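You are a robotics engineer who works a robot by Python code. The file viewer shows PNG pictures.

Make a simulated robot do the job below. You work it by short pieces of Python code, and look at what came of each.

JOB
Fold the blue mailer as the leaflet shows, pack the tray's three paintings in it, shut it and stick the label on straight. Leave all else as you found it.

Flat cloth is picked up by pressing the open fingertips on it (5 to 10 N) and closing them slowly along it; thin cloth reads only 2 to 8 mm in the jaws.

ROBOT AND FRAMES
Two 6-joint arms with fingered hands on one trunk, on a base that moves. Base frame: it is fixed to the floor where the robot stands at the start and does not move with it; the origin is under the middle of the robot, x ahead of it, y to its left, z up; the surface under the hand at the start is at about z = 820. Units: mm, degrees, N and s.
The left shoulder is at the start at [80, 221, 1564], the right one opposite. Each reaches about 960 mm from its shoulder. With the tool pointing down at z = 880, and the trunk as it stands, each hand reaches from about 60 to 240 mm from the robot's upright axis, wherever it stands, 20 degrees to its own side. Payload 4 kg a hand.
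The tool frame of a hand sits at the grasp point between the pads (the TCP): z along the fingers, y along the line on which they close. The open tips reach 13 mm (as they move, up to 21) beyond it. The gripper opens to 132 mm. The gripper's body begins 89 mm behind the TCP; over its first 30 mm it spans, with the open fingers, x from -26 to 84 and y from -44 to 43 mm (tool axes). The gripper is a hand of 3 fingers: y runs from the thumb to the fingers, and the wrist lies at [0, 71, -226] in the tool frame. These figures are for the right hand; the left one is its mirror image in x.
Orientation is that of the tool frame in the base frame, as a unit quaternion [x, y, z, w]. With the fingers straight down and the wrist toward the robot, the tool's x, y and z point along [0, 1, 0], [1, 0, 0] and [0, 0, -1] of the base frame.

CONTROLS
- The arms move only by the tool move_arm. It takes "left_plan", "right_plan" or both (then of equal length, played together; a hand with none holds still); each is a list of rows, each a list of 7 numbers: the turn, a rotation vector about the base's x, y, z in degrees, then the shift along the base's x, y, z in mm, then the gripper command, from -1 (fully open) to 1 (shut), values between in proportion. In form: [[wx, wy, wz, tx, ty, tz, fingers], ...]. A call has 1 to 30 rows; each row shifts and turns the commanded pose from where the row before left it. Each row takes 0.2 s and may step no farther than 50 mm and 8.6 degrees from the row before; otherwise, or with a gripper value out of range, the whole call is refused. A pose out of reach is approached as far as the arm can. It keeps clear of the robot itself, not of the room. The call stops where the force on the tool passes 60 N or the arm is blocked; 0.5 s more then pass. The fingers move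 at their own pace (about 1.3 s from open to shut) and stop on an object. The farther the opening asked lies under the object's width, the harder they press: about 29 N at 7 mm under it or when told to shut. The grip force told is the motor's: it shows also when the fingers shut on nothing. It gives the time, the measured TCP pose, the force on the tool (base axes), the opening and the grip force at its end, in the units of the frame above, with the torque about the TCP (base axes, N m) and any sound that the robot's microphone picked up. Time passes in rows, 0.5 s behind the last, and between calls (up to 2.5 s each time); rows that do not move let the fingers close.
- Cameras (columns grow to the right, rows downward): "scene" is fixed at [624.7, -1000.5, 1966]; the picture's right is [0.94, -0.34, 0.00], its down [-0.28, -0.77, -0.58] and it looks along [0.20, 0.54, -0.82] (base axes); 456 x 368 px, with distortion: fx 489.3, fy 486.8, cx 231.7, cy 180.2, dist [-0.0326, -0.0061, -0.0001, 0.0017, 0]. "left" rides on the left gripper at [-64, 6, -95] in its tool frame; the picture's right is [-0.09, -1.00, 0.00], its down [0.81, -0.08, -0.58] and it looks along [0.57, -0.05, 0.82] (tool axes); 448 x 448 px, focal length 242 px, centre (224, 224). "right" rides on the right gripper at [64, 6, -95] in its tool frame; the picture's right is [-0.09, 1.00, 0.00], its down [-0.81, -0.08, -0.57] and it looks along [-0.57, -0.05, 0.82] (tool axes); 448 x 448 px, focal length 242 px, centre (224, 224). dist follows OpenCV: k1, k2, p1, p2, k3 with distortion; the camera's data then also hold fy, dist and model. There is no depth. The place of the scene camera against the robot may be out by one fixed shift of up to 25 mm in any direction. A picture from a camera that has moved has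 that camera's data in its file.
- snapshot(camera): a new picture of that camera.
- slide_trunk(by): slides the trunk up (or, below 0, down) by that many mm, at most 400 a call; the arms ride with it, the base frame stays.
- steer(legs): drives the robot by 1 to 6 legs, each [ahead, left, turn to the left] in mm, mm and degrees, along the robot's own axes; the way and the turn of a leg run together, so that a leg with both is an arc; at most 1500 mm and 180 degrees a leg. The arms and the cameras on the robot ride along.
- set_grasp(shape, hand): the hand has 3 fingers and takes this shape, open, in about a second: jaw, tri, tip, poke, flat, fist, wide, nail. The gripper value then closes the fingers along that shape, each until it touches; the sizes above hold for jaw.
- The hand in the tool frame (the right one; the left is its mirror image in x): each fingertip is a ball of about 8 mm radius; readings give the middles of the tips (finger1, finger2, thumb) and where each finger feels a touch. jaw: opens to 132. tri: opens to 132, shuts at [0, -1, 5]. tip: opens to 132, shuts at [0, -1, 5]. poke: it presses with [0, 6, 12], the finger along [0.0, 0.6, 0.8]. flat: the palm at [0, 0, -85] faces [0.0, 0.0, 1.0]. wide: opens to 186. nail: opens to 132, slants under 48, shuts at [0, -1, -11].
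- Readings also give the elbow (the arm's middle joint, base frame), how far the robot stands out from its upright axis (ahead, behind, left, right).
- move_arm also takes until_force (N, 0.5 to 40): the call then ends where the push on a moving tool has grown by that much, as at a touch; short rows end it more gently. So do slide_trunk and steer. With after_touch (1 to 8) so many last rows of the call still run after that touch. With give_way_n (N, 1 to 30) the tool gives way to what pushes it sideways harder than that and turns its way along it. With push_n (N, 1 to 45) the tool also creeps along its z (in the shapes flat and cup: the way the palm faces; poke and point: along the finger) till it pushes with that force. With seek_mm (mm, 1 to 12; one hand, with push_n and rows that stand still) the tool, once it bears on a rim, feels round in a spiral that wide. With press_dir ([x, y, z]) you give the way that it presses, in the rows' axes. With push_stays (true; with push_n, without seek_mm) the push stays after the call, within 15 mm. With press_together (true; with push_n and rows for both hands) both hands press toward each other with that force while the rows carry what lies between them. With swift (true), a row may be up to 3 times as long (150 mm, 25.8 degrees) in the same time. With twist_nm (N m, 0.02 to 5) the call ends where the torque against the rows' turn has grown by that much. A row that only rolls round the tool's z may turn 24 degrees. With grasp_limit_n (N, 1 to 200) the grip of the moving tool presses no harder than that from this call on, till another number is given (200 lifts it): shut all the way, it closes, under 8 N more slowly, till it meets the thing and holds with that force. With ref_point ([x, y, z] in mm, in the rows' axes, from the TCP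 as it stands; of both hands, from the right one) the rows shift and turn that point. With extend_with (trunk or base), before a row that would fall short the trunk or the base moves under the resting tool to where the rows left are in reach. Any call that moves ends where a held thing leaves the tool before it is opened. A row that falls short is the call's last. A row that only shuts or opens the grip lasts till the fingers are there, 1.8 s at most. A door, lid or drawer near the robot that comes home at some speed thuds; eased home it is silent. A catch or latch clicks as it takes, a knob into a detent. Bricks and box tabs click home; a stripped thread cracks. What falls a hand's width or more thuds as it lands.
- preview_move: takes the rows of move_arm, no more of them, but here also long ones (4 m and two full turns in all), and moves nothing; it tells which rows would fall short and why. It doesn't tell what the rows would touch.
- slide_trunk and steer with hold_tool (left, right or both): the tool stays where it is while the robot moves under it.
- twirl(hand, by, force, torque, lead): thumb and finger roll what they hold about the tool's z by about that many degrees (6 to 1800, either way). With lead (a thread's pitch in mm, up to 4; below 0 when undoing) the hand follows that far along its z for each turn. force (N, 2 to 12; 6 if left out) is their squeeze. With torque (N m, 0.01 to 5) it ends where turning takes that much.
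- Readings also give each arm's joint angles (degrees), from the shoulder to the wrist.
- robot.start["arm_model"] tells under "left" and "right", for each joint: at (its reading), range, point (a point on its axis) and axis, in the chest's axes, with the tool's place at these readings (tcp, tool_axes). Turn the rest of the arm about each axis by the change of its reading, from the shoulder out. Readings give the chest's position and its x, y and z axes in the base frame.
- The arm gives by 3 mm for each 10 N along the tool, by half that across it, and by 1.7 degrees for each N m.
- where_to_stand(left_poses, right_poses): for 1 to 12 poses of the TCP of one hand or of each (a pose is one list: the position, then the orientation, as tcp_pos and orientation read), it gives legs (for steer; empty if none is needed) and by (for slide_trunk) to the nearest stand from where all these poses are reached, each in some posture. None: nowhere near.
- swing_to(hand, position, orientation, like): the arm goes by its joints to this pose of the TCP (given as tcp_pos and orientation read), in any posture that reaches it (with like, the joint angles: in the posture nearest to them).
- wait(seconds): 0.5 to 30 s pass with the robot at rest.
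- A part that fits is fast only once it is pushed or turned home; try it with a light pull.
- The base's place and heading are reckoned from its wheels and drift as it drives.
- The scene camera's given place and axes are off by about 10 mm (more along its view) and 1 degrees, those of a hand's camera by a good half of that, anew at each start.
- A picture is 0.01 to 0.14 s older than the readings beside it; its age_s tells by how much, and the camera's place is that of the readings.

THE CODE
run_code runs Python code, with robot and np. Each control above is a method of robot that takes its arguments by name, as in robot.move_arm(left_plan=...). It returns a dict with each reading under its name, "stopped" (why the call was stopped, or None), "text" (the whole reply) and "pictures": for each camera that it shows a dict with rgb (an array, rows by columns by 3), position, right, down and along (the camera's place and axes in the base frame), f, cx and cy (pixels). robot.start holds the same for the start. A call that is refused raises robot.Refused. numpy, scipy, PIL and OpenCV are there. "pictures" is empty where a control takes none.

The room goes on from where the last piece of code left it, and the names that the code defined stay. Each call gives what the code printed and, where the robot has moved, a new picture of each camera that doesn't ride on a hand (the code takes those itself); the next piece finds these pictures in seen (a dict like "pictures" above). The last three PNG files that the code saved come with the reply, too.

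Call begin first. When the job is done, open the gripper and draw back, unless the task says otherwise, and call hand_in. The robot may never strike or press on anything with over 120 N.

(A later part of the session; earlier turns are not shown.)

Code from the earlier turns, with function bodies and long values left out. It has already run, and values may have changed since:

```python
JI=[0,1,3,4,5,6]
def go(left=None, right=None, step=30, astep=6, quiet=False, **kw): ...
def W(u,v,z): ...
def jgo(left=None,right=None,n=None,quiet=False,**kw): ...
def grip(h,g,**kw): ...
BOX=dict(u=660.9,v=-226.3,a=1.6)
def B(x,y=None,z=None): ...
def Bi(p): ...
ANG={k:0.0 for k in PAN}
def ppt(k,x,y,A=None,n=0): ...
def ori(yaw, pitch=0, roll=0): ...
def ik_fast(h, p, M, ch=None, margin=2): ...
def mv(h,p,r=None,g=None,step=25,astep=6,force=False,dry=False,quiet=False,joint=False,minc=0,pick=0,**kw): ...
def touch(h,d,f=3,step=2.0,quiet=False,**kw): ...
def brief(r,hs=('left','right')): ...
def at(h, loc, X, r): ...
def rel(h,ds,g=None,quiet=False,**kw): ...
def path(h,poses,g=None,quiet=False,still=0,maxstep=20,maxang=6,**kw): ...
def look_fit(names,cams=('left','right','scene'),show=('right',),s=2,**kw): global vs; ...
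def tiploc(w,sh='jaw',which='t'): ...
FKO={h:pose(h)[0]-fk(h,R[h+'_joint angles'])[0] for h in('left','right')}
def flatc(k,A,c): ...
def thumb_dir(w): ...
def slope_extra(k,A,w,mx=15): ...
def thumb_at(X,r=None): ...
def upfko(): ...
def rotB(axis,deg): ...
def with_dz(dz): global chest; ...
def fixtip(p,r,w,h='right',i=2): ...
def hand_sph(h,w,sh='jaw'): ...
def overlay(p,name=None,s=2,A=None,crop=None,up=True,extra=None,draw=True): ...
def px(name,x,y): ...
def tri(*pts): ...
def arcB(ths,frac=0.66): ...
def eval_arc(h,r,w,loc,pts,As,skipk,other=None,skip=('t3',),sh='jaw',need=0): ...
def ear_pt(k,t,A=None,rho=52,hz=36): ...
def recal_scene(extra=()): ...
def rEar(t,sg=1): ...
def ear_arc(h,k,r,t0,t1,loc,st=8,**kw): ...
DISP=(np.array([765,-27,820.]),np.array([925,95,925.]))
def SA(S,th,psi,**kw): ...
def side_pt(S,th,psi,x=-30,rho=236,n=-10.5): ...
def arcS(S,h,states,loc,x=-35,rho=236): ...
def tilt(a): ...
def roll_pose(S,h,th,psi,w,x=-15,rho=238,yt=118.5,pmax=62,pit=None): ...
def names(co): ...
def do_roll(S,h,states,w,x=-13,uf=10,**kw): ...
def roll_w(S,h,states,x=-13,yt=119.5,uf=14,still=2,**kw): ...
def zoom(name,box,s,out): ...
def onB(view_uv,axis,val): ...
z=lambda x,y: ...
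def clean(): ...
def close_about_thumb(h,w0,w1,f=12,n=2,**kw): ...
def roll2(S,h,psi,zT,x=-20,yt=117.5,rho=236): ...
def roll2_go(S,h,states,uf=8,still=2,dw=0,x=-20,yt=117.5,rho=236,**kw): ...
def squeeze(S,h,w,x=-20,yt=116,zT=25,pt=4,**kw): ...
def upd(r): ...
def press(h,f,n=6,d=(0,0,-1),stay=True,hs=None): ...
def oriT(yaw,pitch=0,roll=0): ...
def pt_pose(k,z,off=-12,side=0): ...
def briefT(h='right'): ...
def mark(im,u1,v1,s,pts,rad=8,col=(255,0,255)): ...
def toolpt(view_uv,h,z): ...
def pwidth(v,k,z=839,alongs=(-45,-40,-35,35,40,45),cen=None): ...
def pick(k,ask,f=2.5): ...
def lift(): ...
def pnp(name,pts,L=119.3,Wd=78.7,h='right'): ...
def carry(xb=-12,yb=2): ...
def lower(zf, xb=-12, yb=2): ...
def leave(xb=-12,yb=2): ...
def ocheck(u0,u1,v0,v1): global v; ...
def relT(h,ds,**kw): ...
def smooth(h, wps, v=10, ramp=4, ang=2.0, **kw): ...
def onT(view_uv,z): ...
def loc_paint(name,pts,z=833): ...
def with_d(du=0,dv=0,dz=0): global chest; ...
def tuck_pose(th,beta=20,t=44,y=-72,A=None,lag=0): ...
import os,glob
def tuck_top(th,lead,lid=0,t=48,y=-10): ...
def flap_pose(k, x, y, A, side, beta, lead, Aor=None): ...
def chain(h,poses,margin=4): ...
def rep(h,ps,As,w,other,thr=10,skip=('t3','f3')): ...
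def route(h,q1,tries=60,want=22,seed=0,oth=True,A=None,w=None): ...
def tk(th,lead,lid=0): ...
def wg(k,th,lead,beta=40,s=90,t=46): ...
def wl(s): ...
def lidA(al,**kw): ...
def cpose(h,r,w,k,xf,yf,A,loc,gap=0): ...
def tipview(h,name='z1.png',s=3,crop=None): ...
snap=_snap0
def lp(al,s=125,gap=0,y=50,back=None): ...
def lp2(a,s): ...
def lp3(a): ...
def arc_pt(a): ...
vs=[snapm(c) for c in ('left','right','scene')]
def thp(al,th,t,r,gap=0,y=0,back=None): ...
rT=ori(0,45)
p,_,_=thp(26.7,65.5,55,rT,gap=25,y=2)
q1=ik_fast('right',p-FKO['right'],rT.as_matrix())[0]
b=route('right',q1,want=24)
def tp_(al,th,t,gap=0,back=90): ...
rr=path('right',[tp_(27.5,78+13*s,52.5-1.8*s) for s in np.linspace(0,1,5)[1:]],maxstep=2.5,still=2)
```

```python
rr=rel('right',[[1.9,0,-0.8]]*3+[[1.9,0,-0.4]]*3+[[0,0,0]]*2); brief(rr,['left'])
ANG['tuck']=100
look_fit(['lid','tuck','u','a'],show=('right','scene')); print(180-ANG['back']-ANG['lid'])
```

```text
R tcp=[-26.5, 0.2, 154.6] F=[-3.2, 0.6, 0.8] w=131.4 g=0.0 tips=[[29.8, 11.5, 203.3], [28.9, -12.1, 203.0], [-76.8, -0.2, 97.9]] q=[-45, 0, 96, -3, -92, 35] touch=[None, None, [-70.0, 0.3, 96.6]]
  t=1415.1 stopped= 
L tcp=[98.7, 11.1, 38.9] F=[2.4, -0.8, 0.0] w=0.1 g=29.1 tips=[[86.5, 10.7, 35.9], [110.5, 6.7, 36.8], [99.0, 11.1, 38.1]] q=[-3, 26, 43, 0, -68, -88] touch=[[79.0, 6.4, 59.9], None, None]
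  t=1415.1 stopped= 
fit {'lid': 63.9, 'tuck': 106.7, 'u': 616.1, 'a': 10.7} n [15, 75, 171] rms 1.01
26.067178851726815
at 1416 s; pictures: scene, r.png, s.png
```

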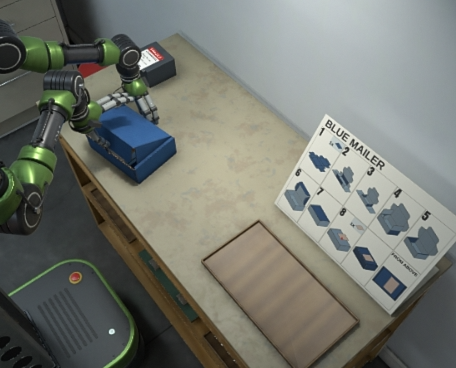

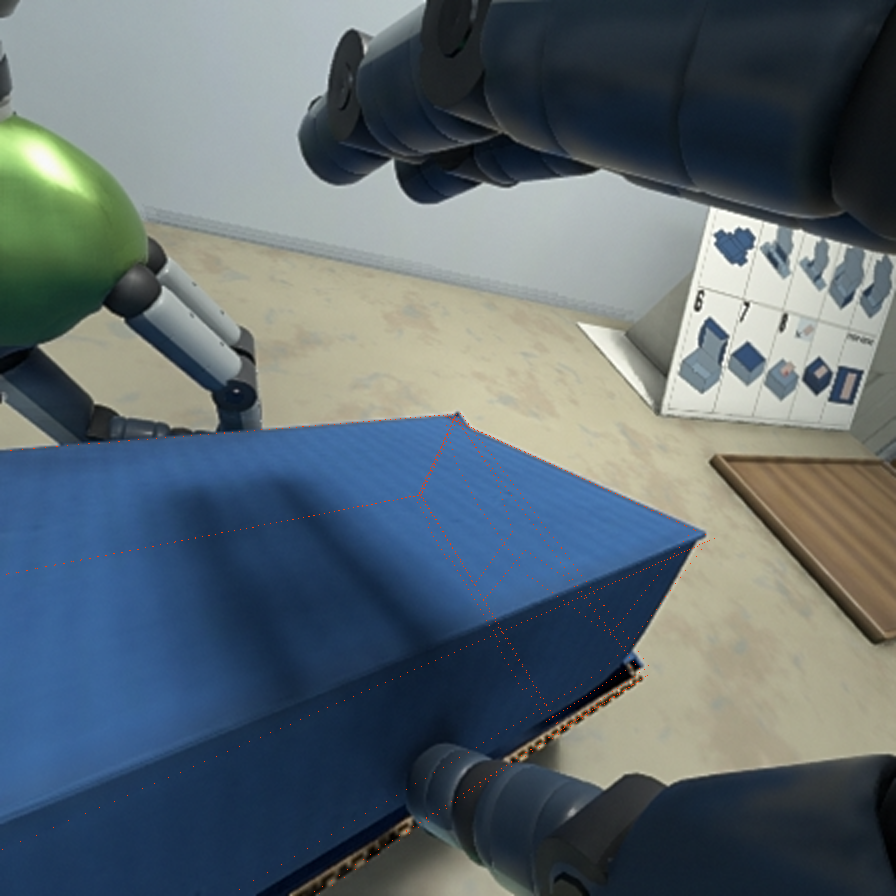

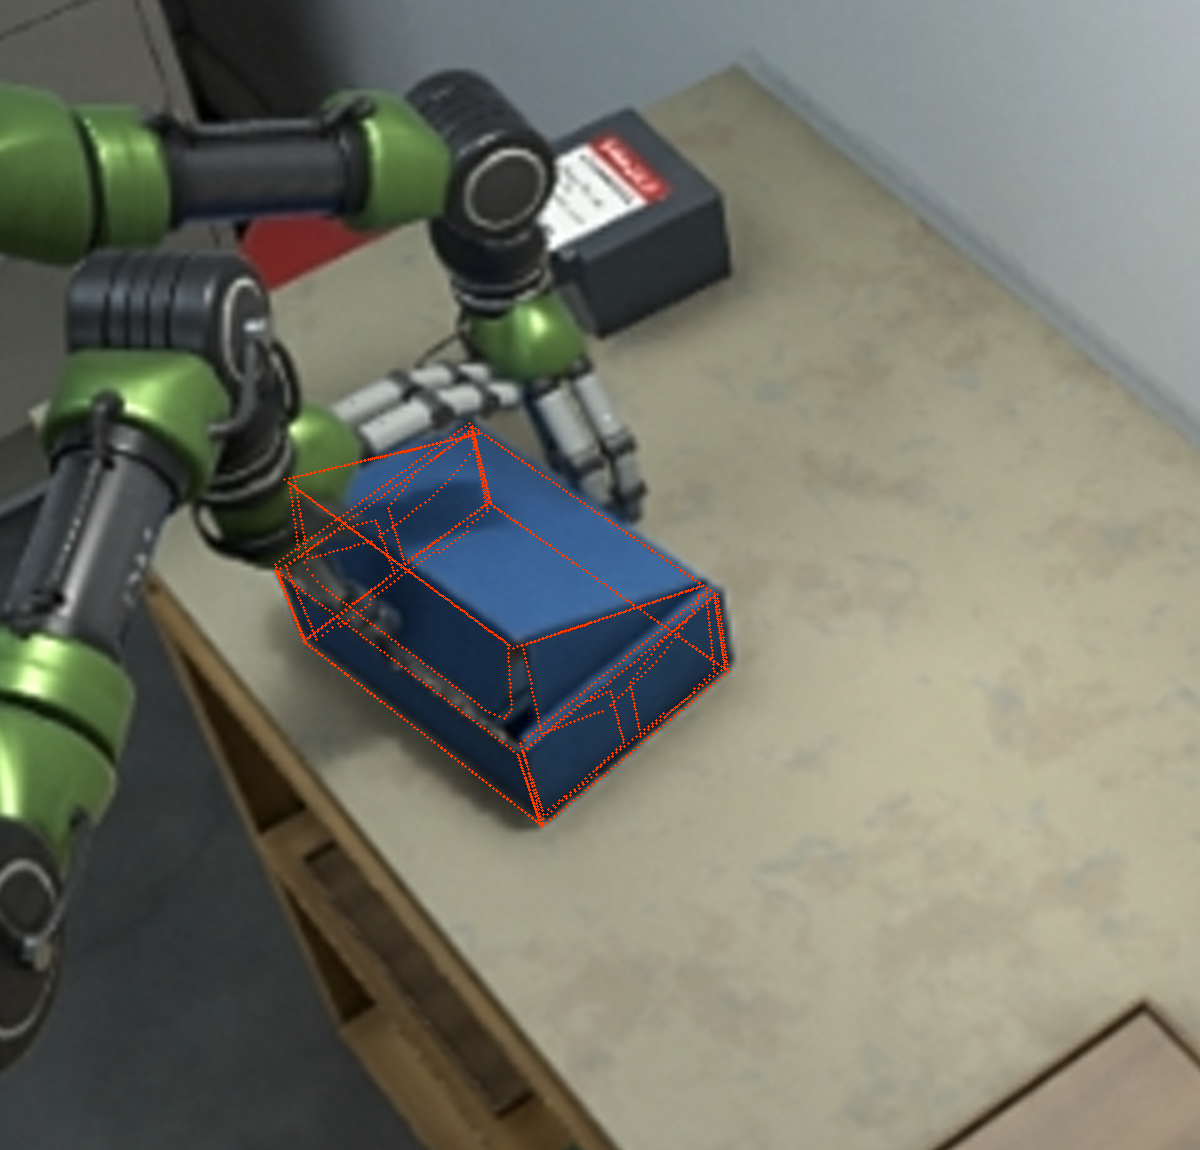

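```python
rr=rel('right',[[-0.25,0,-1.8]]*6+[[0,0,0]]*2)
look_fit(None,show=('right',)); os.replace('r.png','r0.png')
if np.linalg.norm(rr['right_force'])<7:
    rr=rel('right',[[-0.4,0,-1.7]]*6+[[0,0,0]]*2)
ANG['lid']=180-19-ANG['back']; ANG['tuck']=99
look_fit(['lid'],show=('right','scene')); print(180-ANG['back']-ANG['lid'])
```

```text
R tcp=[-29.6, 1.8, 142.7] F=[-2.1, 0.4, 1.1] w=131.1 g=0.1 tips=[[26.6, 12.3, 191.8], [25.3, -11.2, 191.5], [-79.5, 2.1, 85.7]] q=[-45, -1, 95, -3, -90, 35] touch=[None, None, [-71.9, 3.2, 86.5]]
  t=1419.9 stopped= 
R tcp=[-29.4, 1.0, 134.0] F=[-1.9, 0.6, 0.7] w=131.9 g=0.0 tips=[[26.8, 11.5, 183.1], [25.5, -12.1, 182.8], [-79.1, 2.1, 77.0]] q=[-45, -1, 93, -3, -88, 35] touch=[None, None, [-71.4, 2.3, 75.9]]
  t=1423.2 stopped= 
fit {'lid': 71.0} n [34, 70, 142] rms 1.01
19.004238509914487
at 1424 s; pictures: scene, r0.png, r.png, s.png
```

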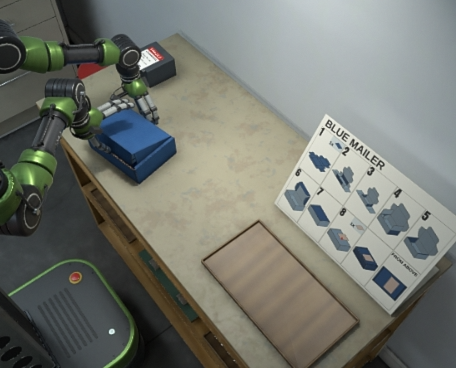

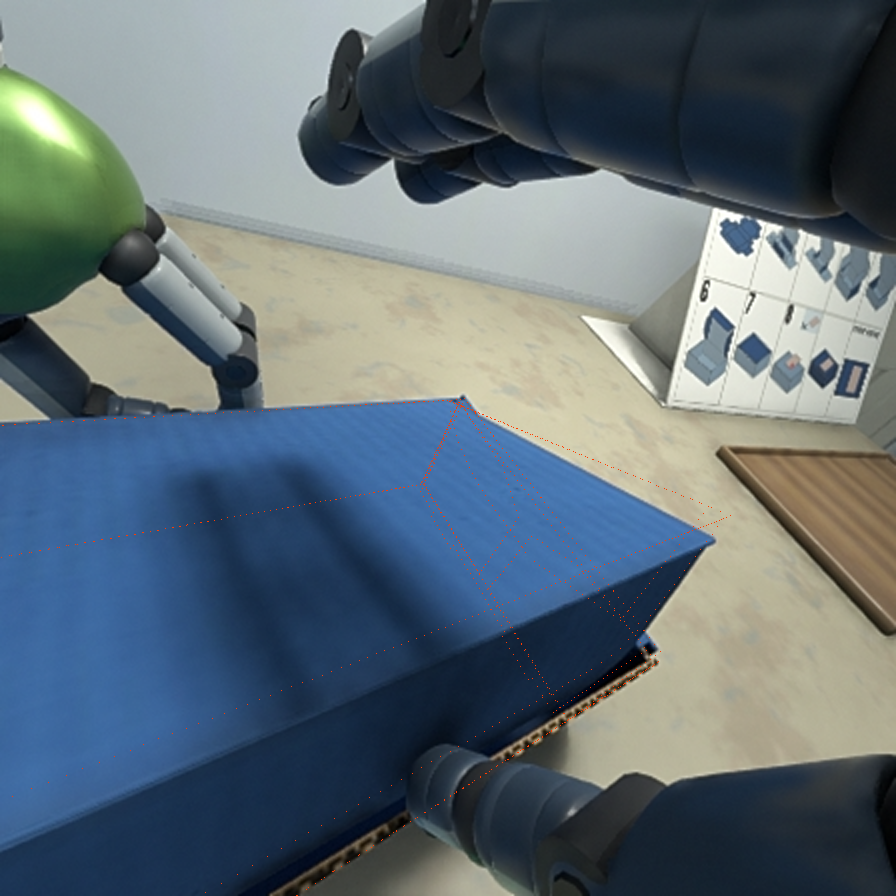

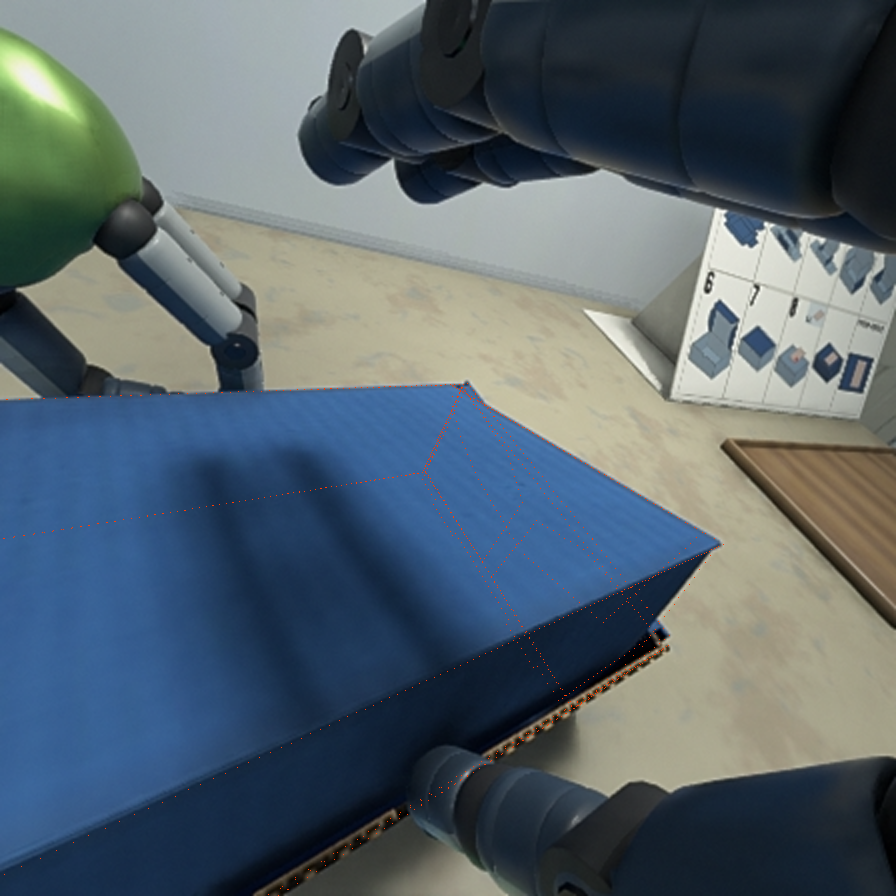

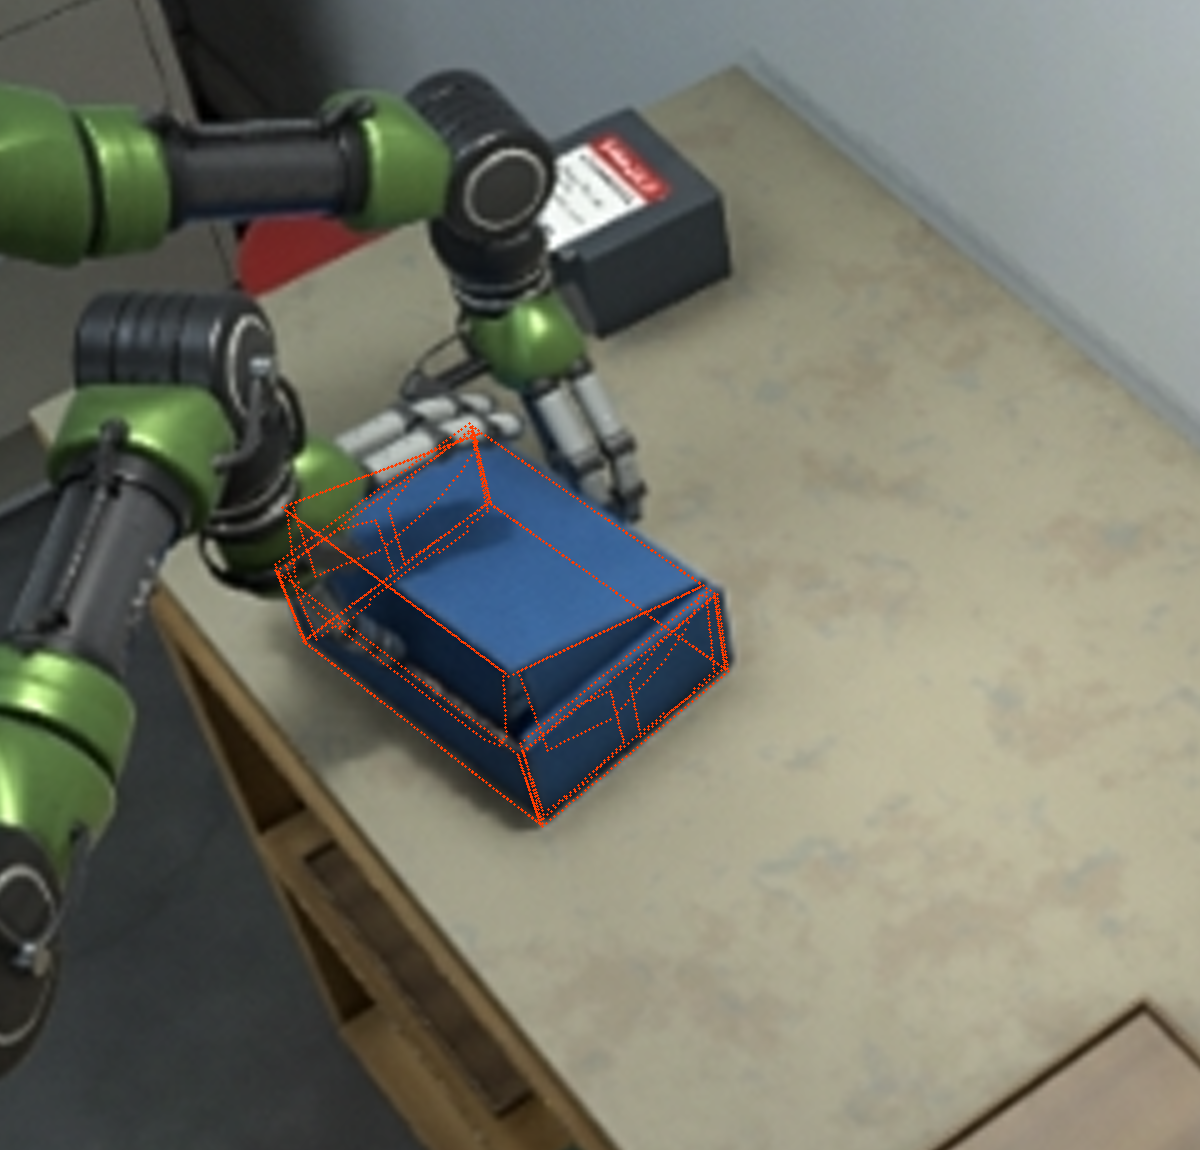

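```python
rel('right',[[0,0,-1.5]]*2+[[-1.5,0,0]]*4+[[-4,0,2]]*5+[[0,0,0]])
ANG['tuck']=96
look_fit(['lid'],show=('right','scene')); print(180-ANG['back']-ANG['lid'])
```

```text
R tcp=[-55.5, 0.4, 140.7] F=[-1.0, 0.6, 0.7] w=131.1 g=0.0 tips=[[0.6, 11.1, 190.0], [-0.6, -12.5, 189.7], [-105.7, 1.1, 83.8]] q=[-48, -4, 98, -3, -90, 38]
  t=1429.1 stopped= 
fit {'lid': 72.9} n [20, 141, 137] rms 0.96
17.12157330109804
at 1430 s; pictures: scene, r.png, s.png
```

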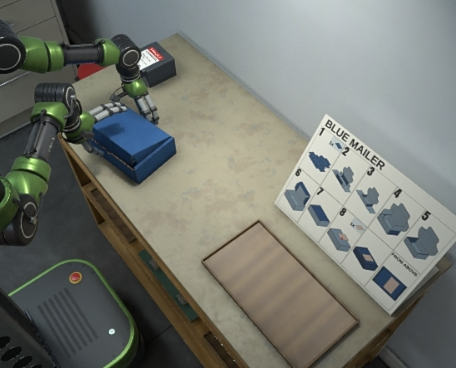

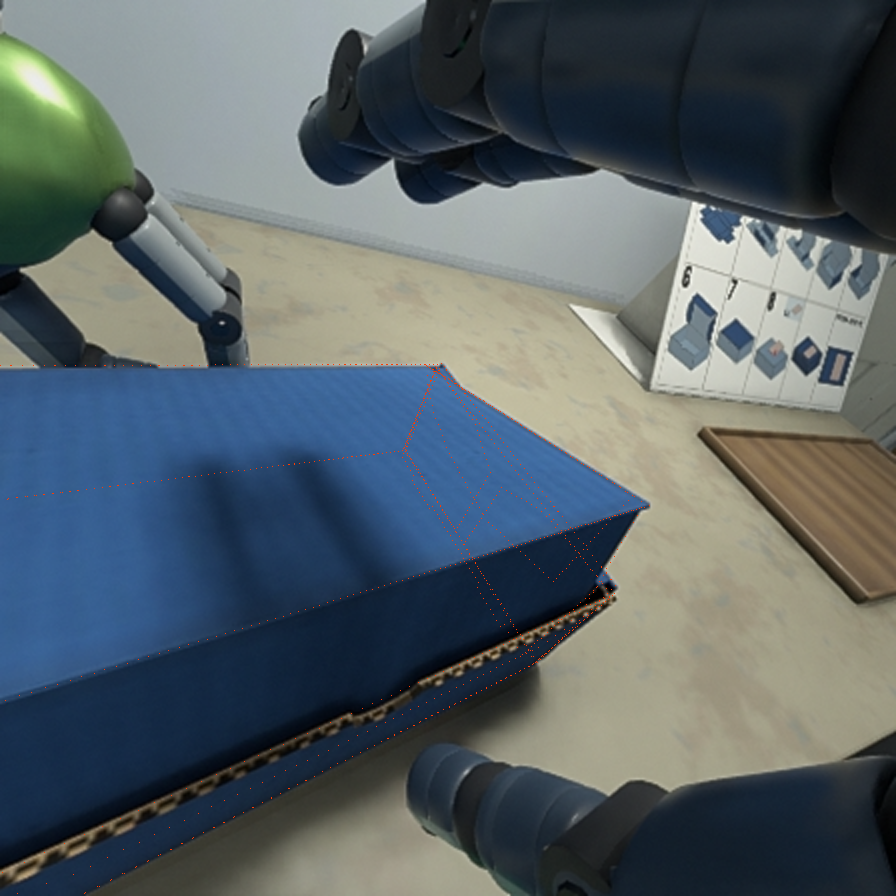

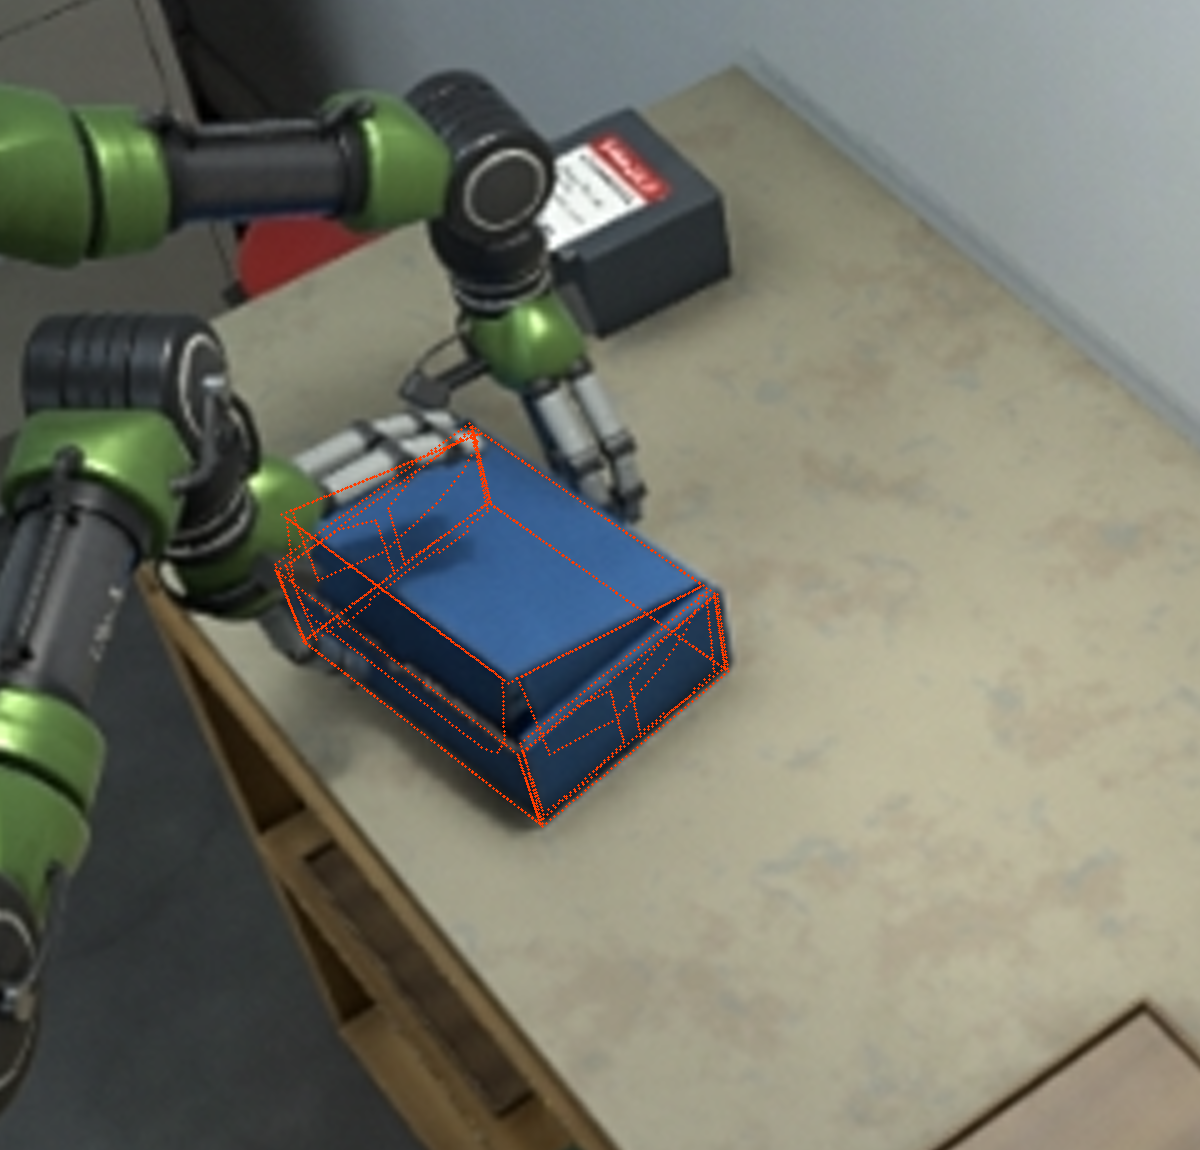

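```python
rel('left',[[5,0,0]]*3+[[2,3,12]]*8,quiet=True)
grip('left',-1)
mv('left',B(-30,235,125),ori(-90,60),minc=8)
def lidp(al,s=138,gap=0):
    return at('right',tiploc(132),ppt('lid',148+s,0,lidA(al),-9.2-gap),rT),rT
rel('right',[[0,0,14]]*4,quiet=True)
path('right',[lidp(17,gap=8)],maxstep=10,quiet=True)
rr=path('right',[lidp(a) for a in (17,14,11,8,5)],maxstep=2,still=1,until_force=10)
ANG['lid']=180-5-ANG['back']; ANG['tuck']=90
look_fit(['lid','u','v','a'],show=('left','right')); print(180-ANG['back']-ANG['lid'])
```

```text
L tcp=[-29.2, 232.2, 127.8] F=[-0.2, 0.4, 0.7] w=131.2 g=0.1 tips=[[-41.5, 189.9, 189.5], [-17.3, 189.8, 188.3], [-29.4, 266.5, 62.1]] q=[38, 0, 86, 18, -94, -116]
  t=1439.5 stopped= 
R tcp=[-8.9, -1.1, 150.0] F=[0.5, 0.3, 0.8] w=131.9 g=0.1 tips=[[47.6, 9.6, 198.8], [46.3, -14.0, 198.6], [-59.6, -0.1, 93.2]] q=[-43, 2, 93, -3, -91, 33] touch=[None, None, [-62.3, 0.8, 82.9]]
  t=1447.6 stopped= 
fit {'lid': 86.6, 'u': 617.2, 'v': -217.5, 'a': 10.7} n [223, 74, 219] rms 0.86
3.3963330501889573
at 1448 s; pictures: scene, l.png, r.png
```

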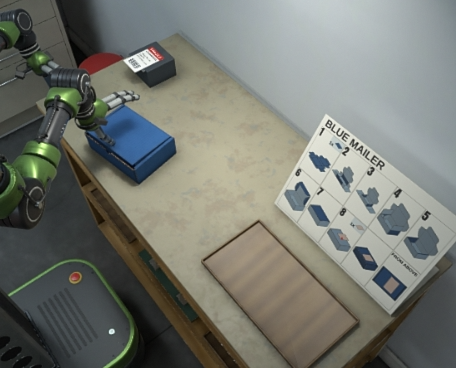

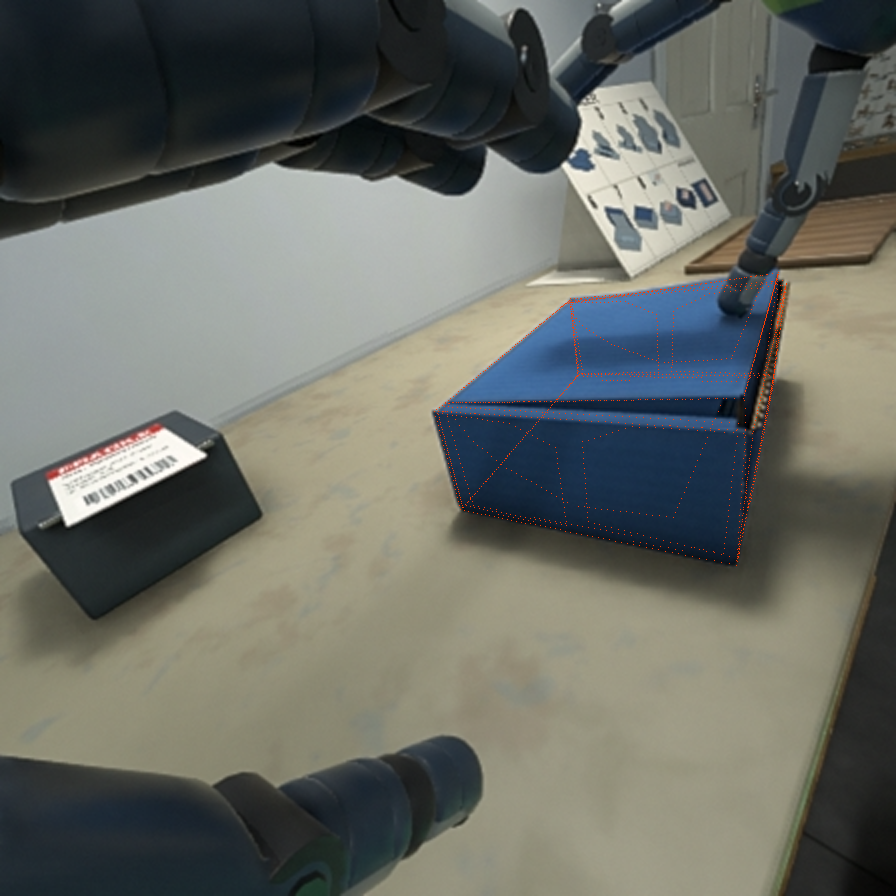

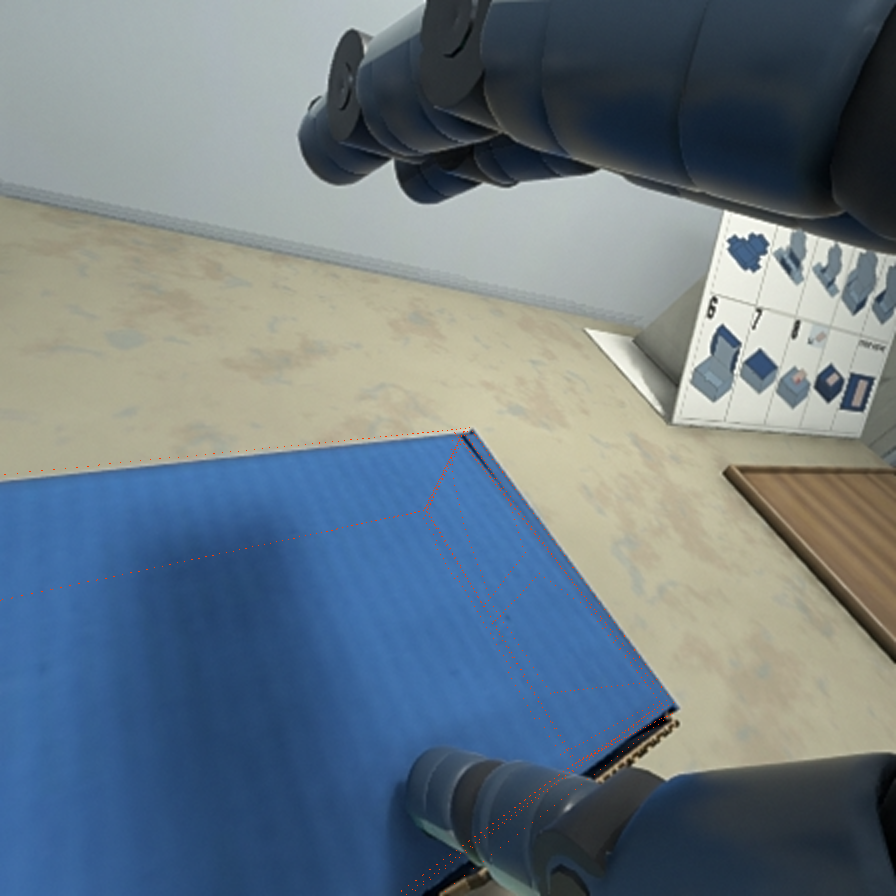

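```python
rr=touch('right',[0,0,-20],5,1.0)
rr=upd(robot.wait(seconds=1)); brief(rr,['right'])
ANG['lid']=180-0-ANG['back']; ANG['tuck']=88
look_fit(['lid'],show=('left',)); print(180-ANG['back']-ANG['lid']); os.replace('l.png','l2.png')
```

```text
R tcp=[-10.5, -2.6, 135.1] F=[-0.8, -0.4, 3.0] w=131.9 g=0.1 tips=[[46.2, 8.2, 183.6], [44.9, -15.4, 183.4], [-61.0, -1.7, 79.4]] q=[-43, 2, 91, -3, -89, 33] touch=[None, None, [-62.3, 0.4, 68.8]]
  t=1451.4 stopped=stopped in row 17 (right hand): the force on the tool changed by as much as was asked; the 
R tcp=[-10.6, -2.5, 135.0] F=[-0.1, -0.2, 1.6] w=130.9 g=0.1 tips=[[45.9, 8.3, 183.7], [44.6, -15.2, 183.6], [-60.8, -1.8, 79.1]] q=[-43, 2, 91, -3, -89, 33] touch=[None, None, [-63.2, 0.5, 68.6]]
  t=1452.4 stopped= 
fit {'lid': 92.5} n [198, 103, 229] rms 0.76
-2.4816222804450376
at 1452 s; pictures: scene, l2.png
```

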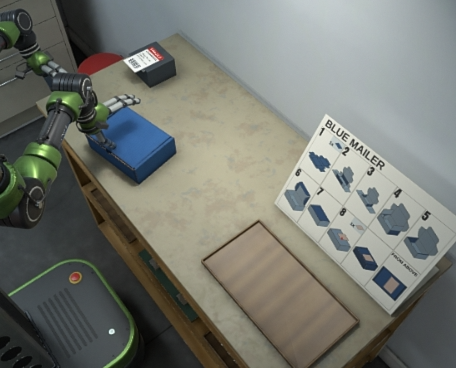

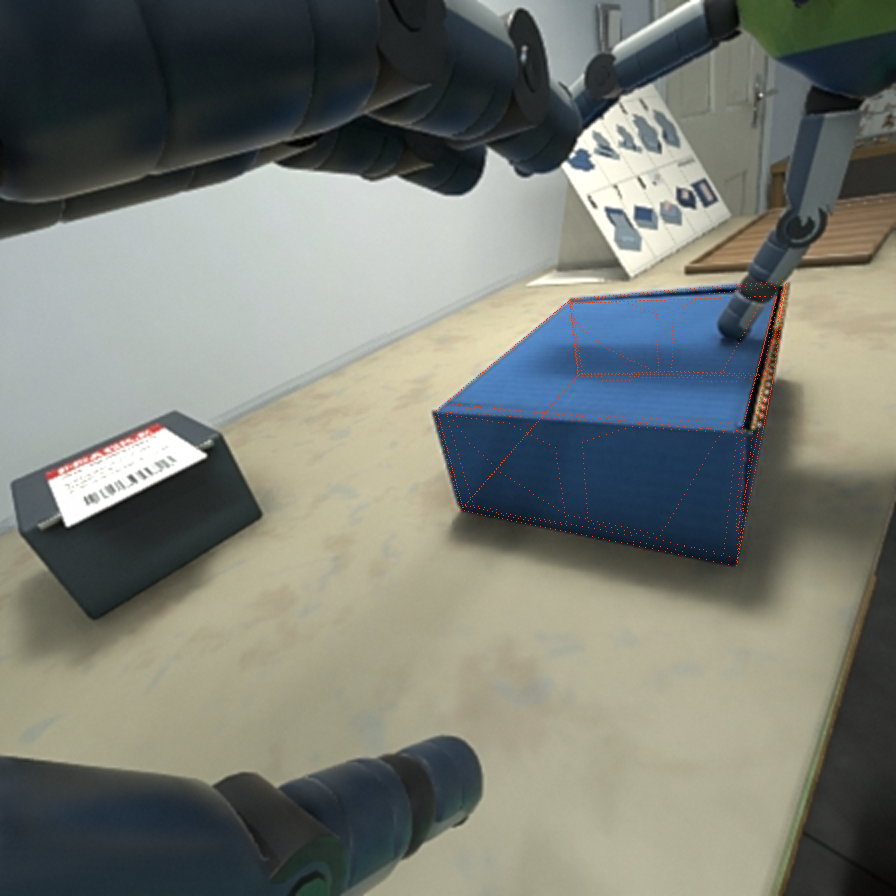

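```python
rel('right',[[0,0,2]]*6+[[0,0,8]]*5)
upd(robot.wait(seconds=5))
look_fit(['lid','back'],show=('left','right','scene')); print(180-ANG['back']-ANG['lid'])
v=vs[0]; overlay(v,'z1.png',5,crop=(130,190,330,420),draw=False)
```

```text
R tcp=[-10.6, -2.0, 186.3] F=[0.5, 0.1, 1.1] w=130.8 g=0.1 tips=[[45.7, 8.7, 235.3], [44.4, -14.9, 235.0], [-60.7, -1.2, 130.2]] q=[-44, 2, 99, -3, -97, 33]
  t=1455.2 stopped= 
fit {'lid': 95.9, 'back': 91.8} n [210, 103, 268] rms 0.58
-7.657476948325922
at 1460 s; pictures: scene, r.png, s.png, z1.png
```

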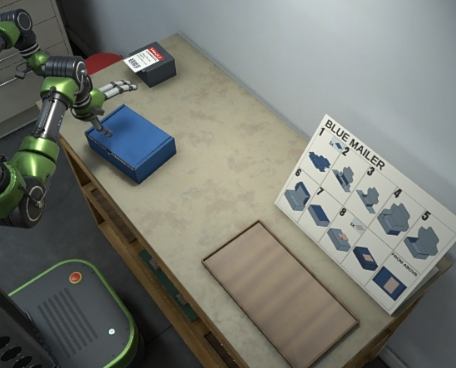

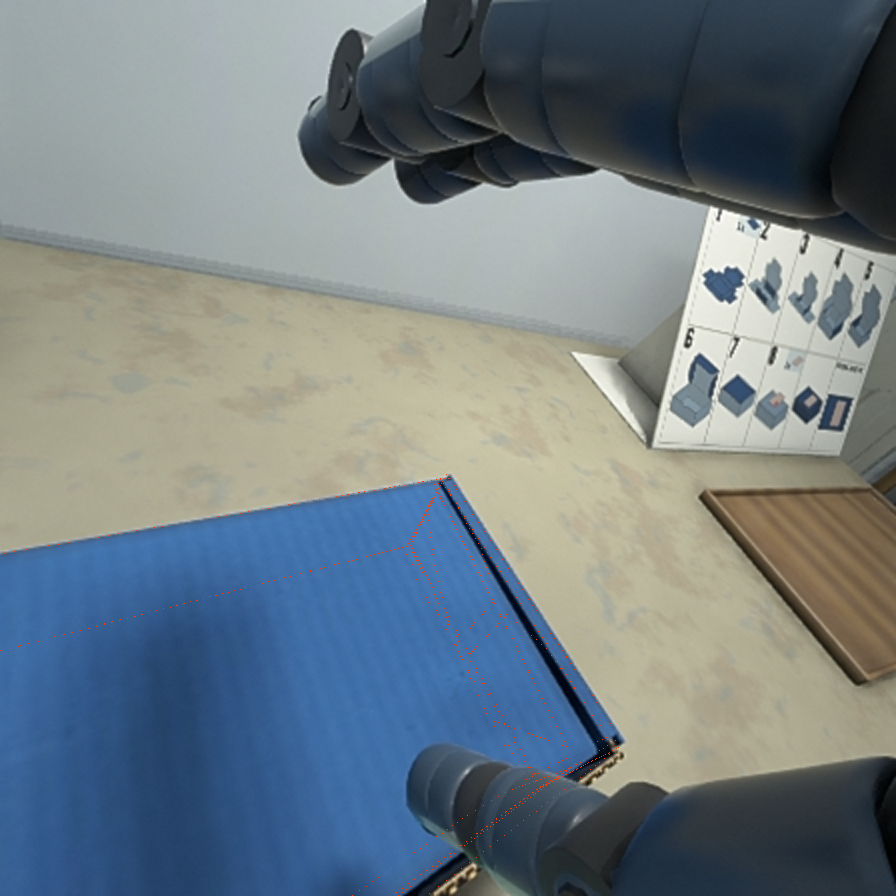

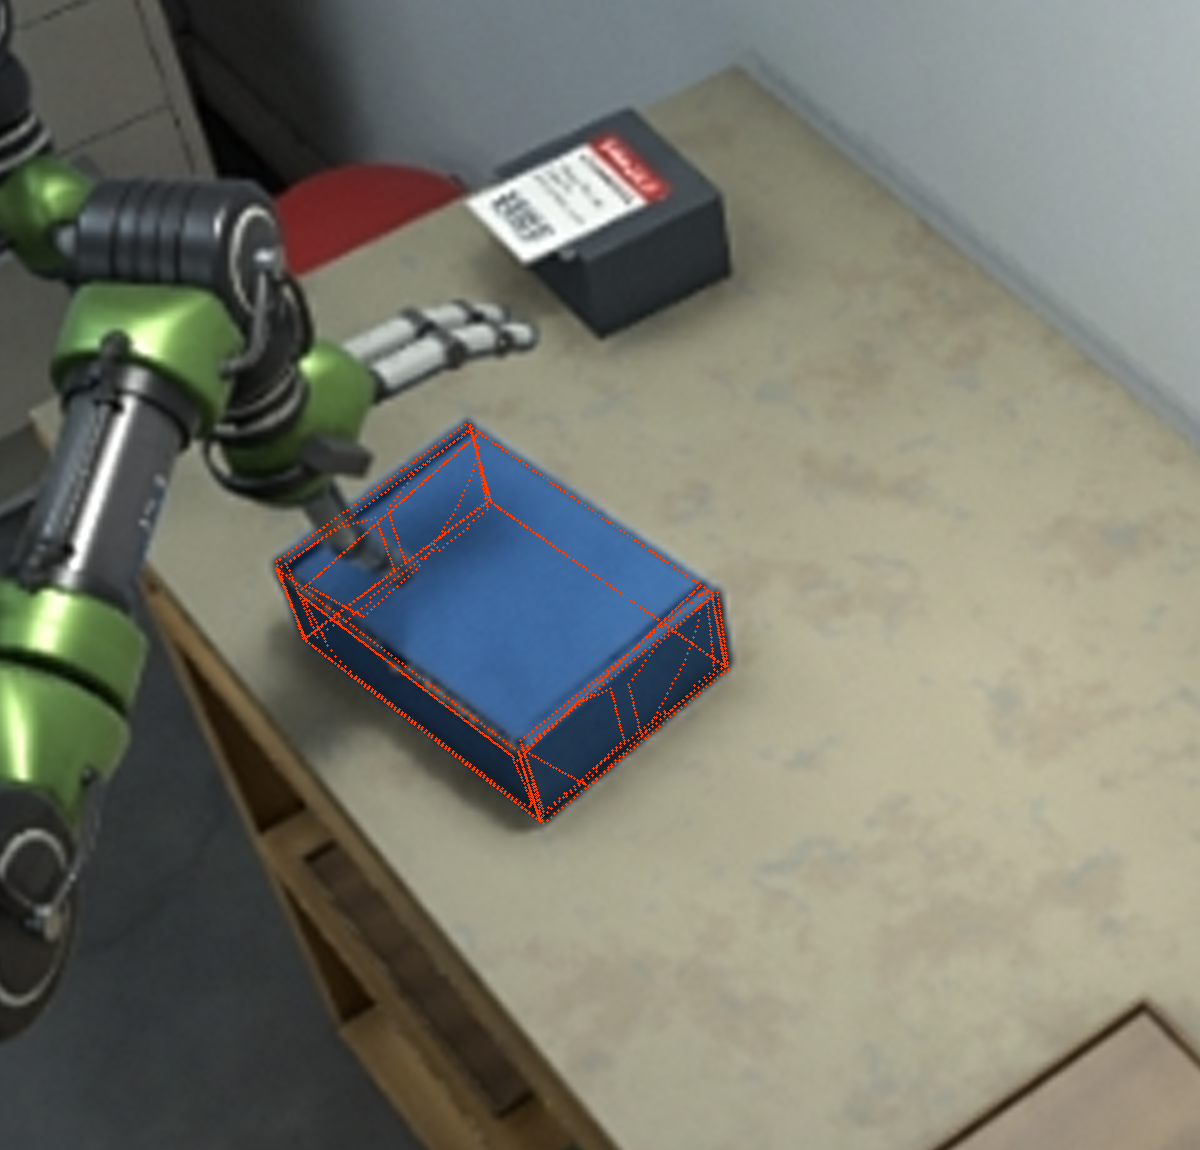

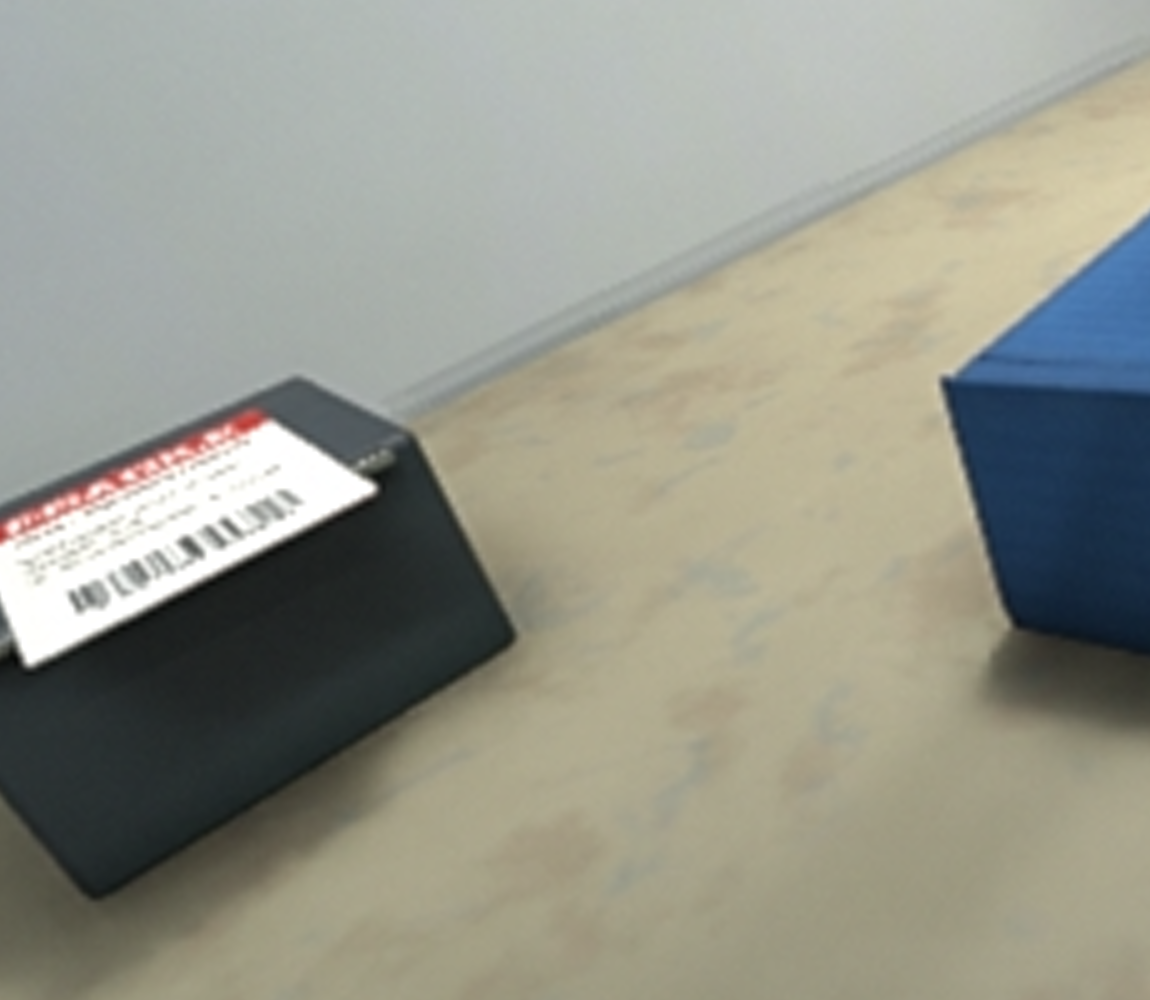

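```python
ANG['back']=91; ANG['lid']=90.5; ANG['tuck']=88; ANG['wingR']=87.5; ANG['wingL']=87.5
print(DISP)
mv('right',B(-30,-250,200),ori(20,50),minc=15)
for dz in (0,-60,-120,-180):
    with_d(0,0,dz)
    for nm,(p,r) in dict(grasp=(W(778,35,912),oriT(0,90)),pre=(W(700,35,912),oriT(0,90)),place=(B(-48,-18,105),ori(0,68)),place2=(B(-48,-18,140),ori(0,90))).items():
        print(dz,nm,[q.round().astype(int)[JI].tolist() for q in ik_fast('left',p-FKO['left'],r.as_matrix())][:1])
with_d()
```

```text
(array([765., -27., 820.]), array([925.,  95., 925.]))
R tcp=[-31.3, -251.3, 201.8] F=[-0.5, -0.3, -0.5] w=130.8 g=0.0 tips=[[13.2, -222.5, 255.4], [20.6, -244.9, 255.0], [-73.7, -266.8, 141.6]] q=[4, -10, 112, 6, -94, -35]
  t=1462.7 stopped= 
0 grasp [[17, 7, 52, 53, -16, -63]]
0 pre [[22, -6, 66, 53, -20, -66]]
0 place [[-49, -13, 90, -27, -65, 69]]
0 place2 [[-58, -13, 82, -55, -61, 94]]
-60 grasp [[17, 0, 71, 30, -26, -38]]
-60 pre [[22, -11, 83, 36, -28, -46]]
-60 place [[-49, -15, 102, -25, -74, 65]]
-60 place2 [[-57, -16, 96, -51, -67, 85]]
-120 grasp [[17, -3, 85, 22, -36, -29]]
-120 pre [[22, -14, 96, 27, -37, -37]]
-120 place [[-49, -16, 113, -24, -83, 60]]
-120 place2 [[-57, -18, 107, -48, -73, 77]]
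-180 grasp [[17, -4, 97, 18, -45, -24]]
-180 pre [[22, -16, 107, 23, -46, -30]]
-180 place [[-49, -15, 122, -24, -92, 56]]
-180 place2 [[-57, -19, 118, -46, -80, 69]]
at 1463 s; pictures: scene
```

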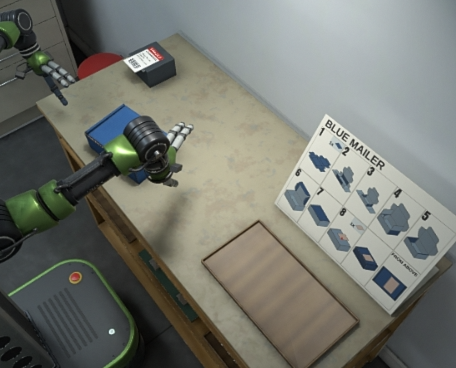

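```python
mv('left',B(-30,235,215),ori(-80,60),minc=10,quiet=True)
mv('left',W(745,0,1035),oriT(0,50),minc=10)
rr=upd(robot.slide_trunk(by=-80,hold_tool='both')); upfko(); brief(rr)
vA=snap('left'); overlay(vA,'l.png',2.5,draw=False)
mv('left',W(715,0,950),oriT(0,85),minc=10)
vB=snap('left'); overlay(vB,'l2.png',2.5,draw=False)
vS=snap('scene'); overlay(vS,'s.png',12,crop=(112,30,192,100),draw=False)
```

```text
L tcp=[164.0, 190.2, 213.9] F=[-0.2, 0.8, -0.2] w=131.2 g=0.1 tips=[[212.9, 168.5, 267.5], [217.3, 192.3, 266.3], [119.7, 198.5, 154.9]] q=[10, 4, 99, 2, -94, -9]
  t=1467.0 stopped= 
L tcp=[166.3, 189.0, 215.0] F=[-0.5, 0.2, -0.7] w=131.2 g=0.0 tips=[[215.2, 167.3, 268.6], [219.6, 191.1, 267.4], [122.0, 197.2, 156.0]] q=[10, 7, 109, 2, -107, -9]
R tcp=[-30.8, -251.0, 201.8] F=[-0.6, -0.7, -0.4] w=130.8 g=0.0 tips=[[13.8, -222.2, 255.3], [21.2, -244.6, 254.9], [-73.3, -266.5, 141.7]] q=[4, -7, 123, 6, -108, -34]
  t=1469.0 stopped= 
L tcp=[135.7, 196.4, 128.6] F=[0.5, 0.2, 0.1] w=131.2 g=0.0 tips=[[145.1, 182.0, 202.4], [150.2, 205.7, 201.4], [133.1, 197.3, 53.4]] q=[14, -13, 98, 14, -41, -20]
  t=1471.4 stopped=
at 1471 s; pictures: scene, l.png, l2.png, s.png
```

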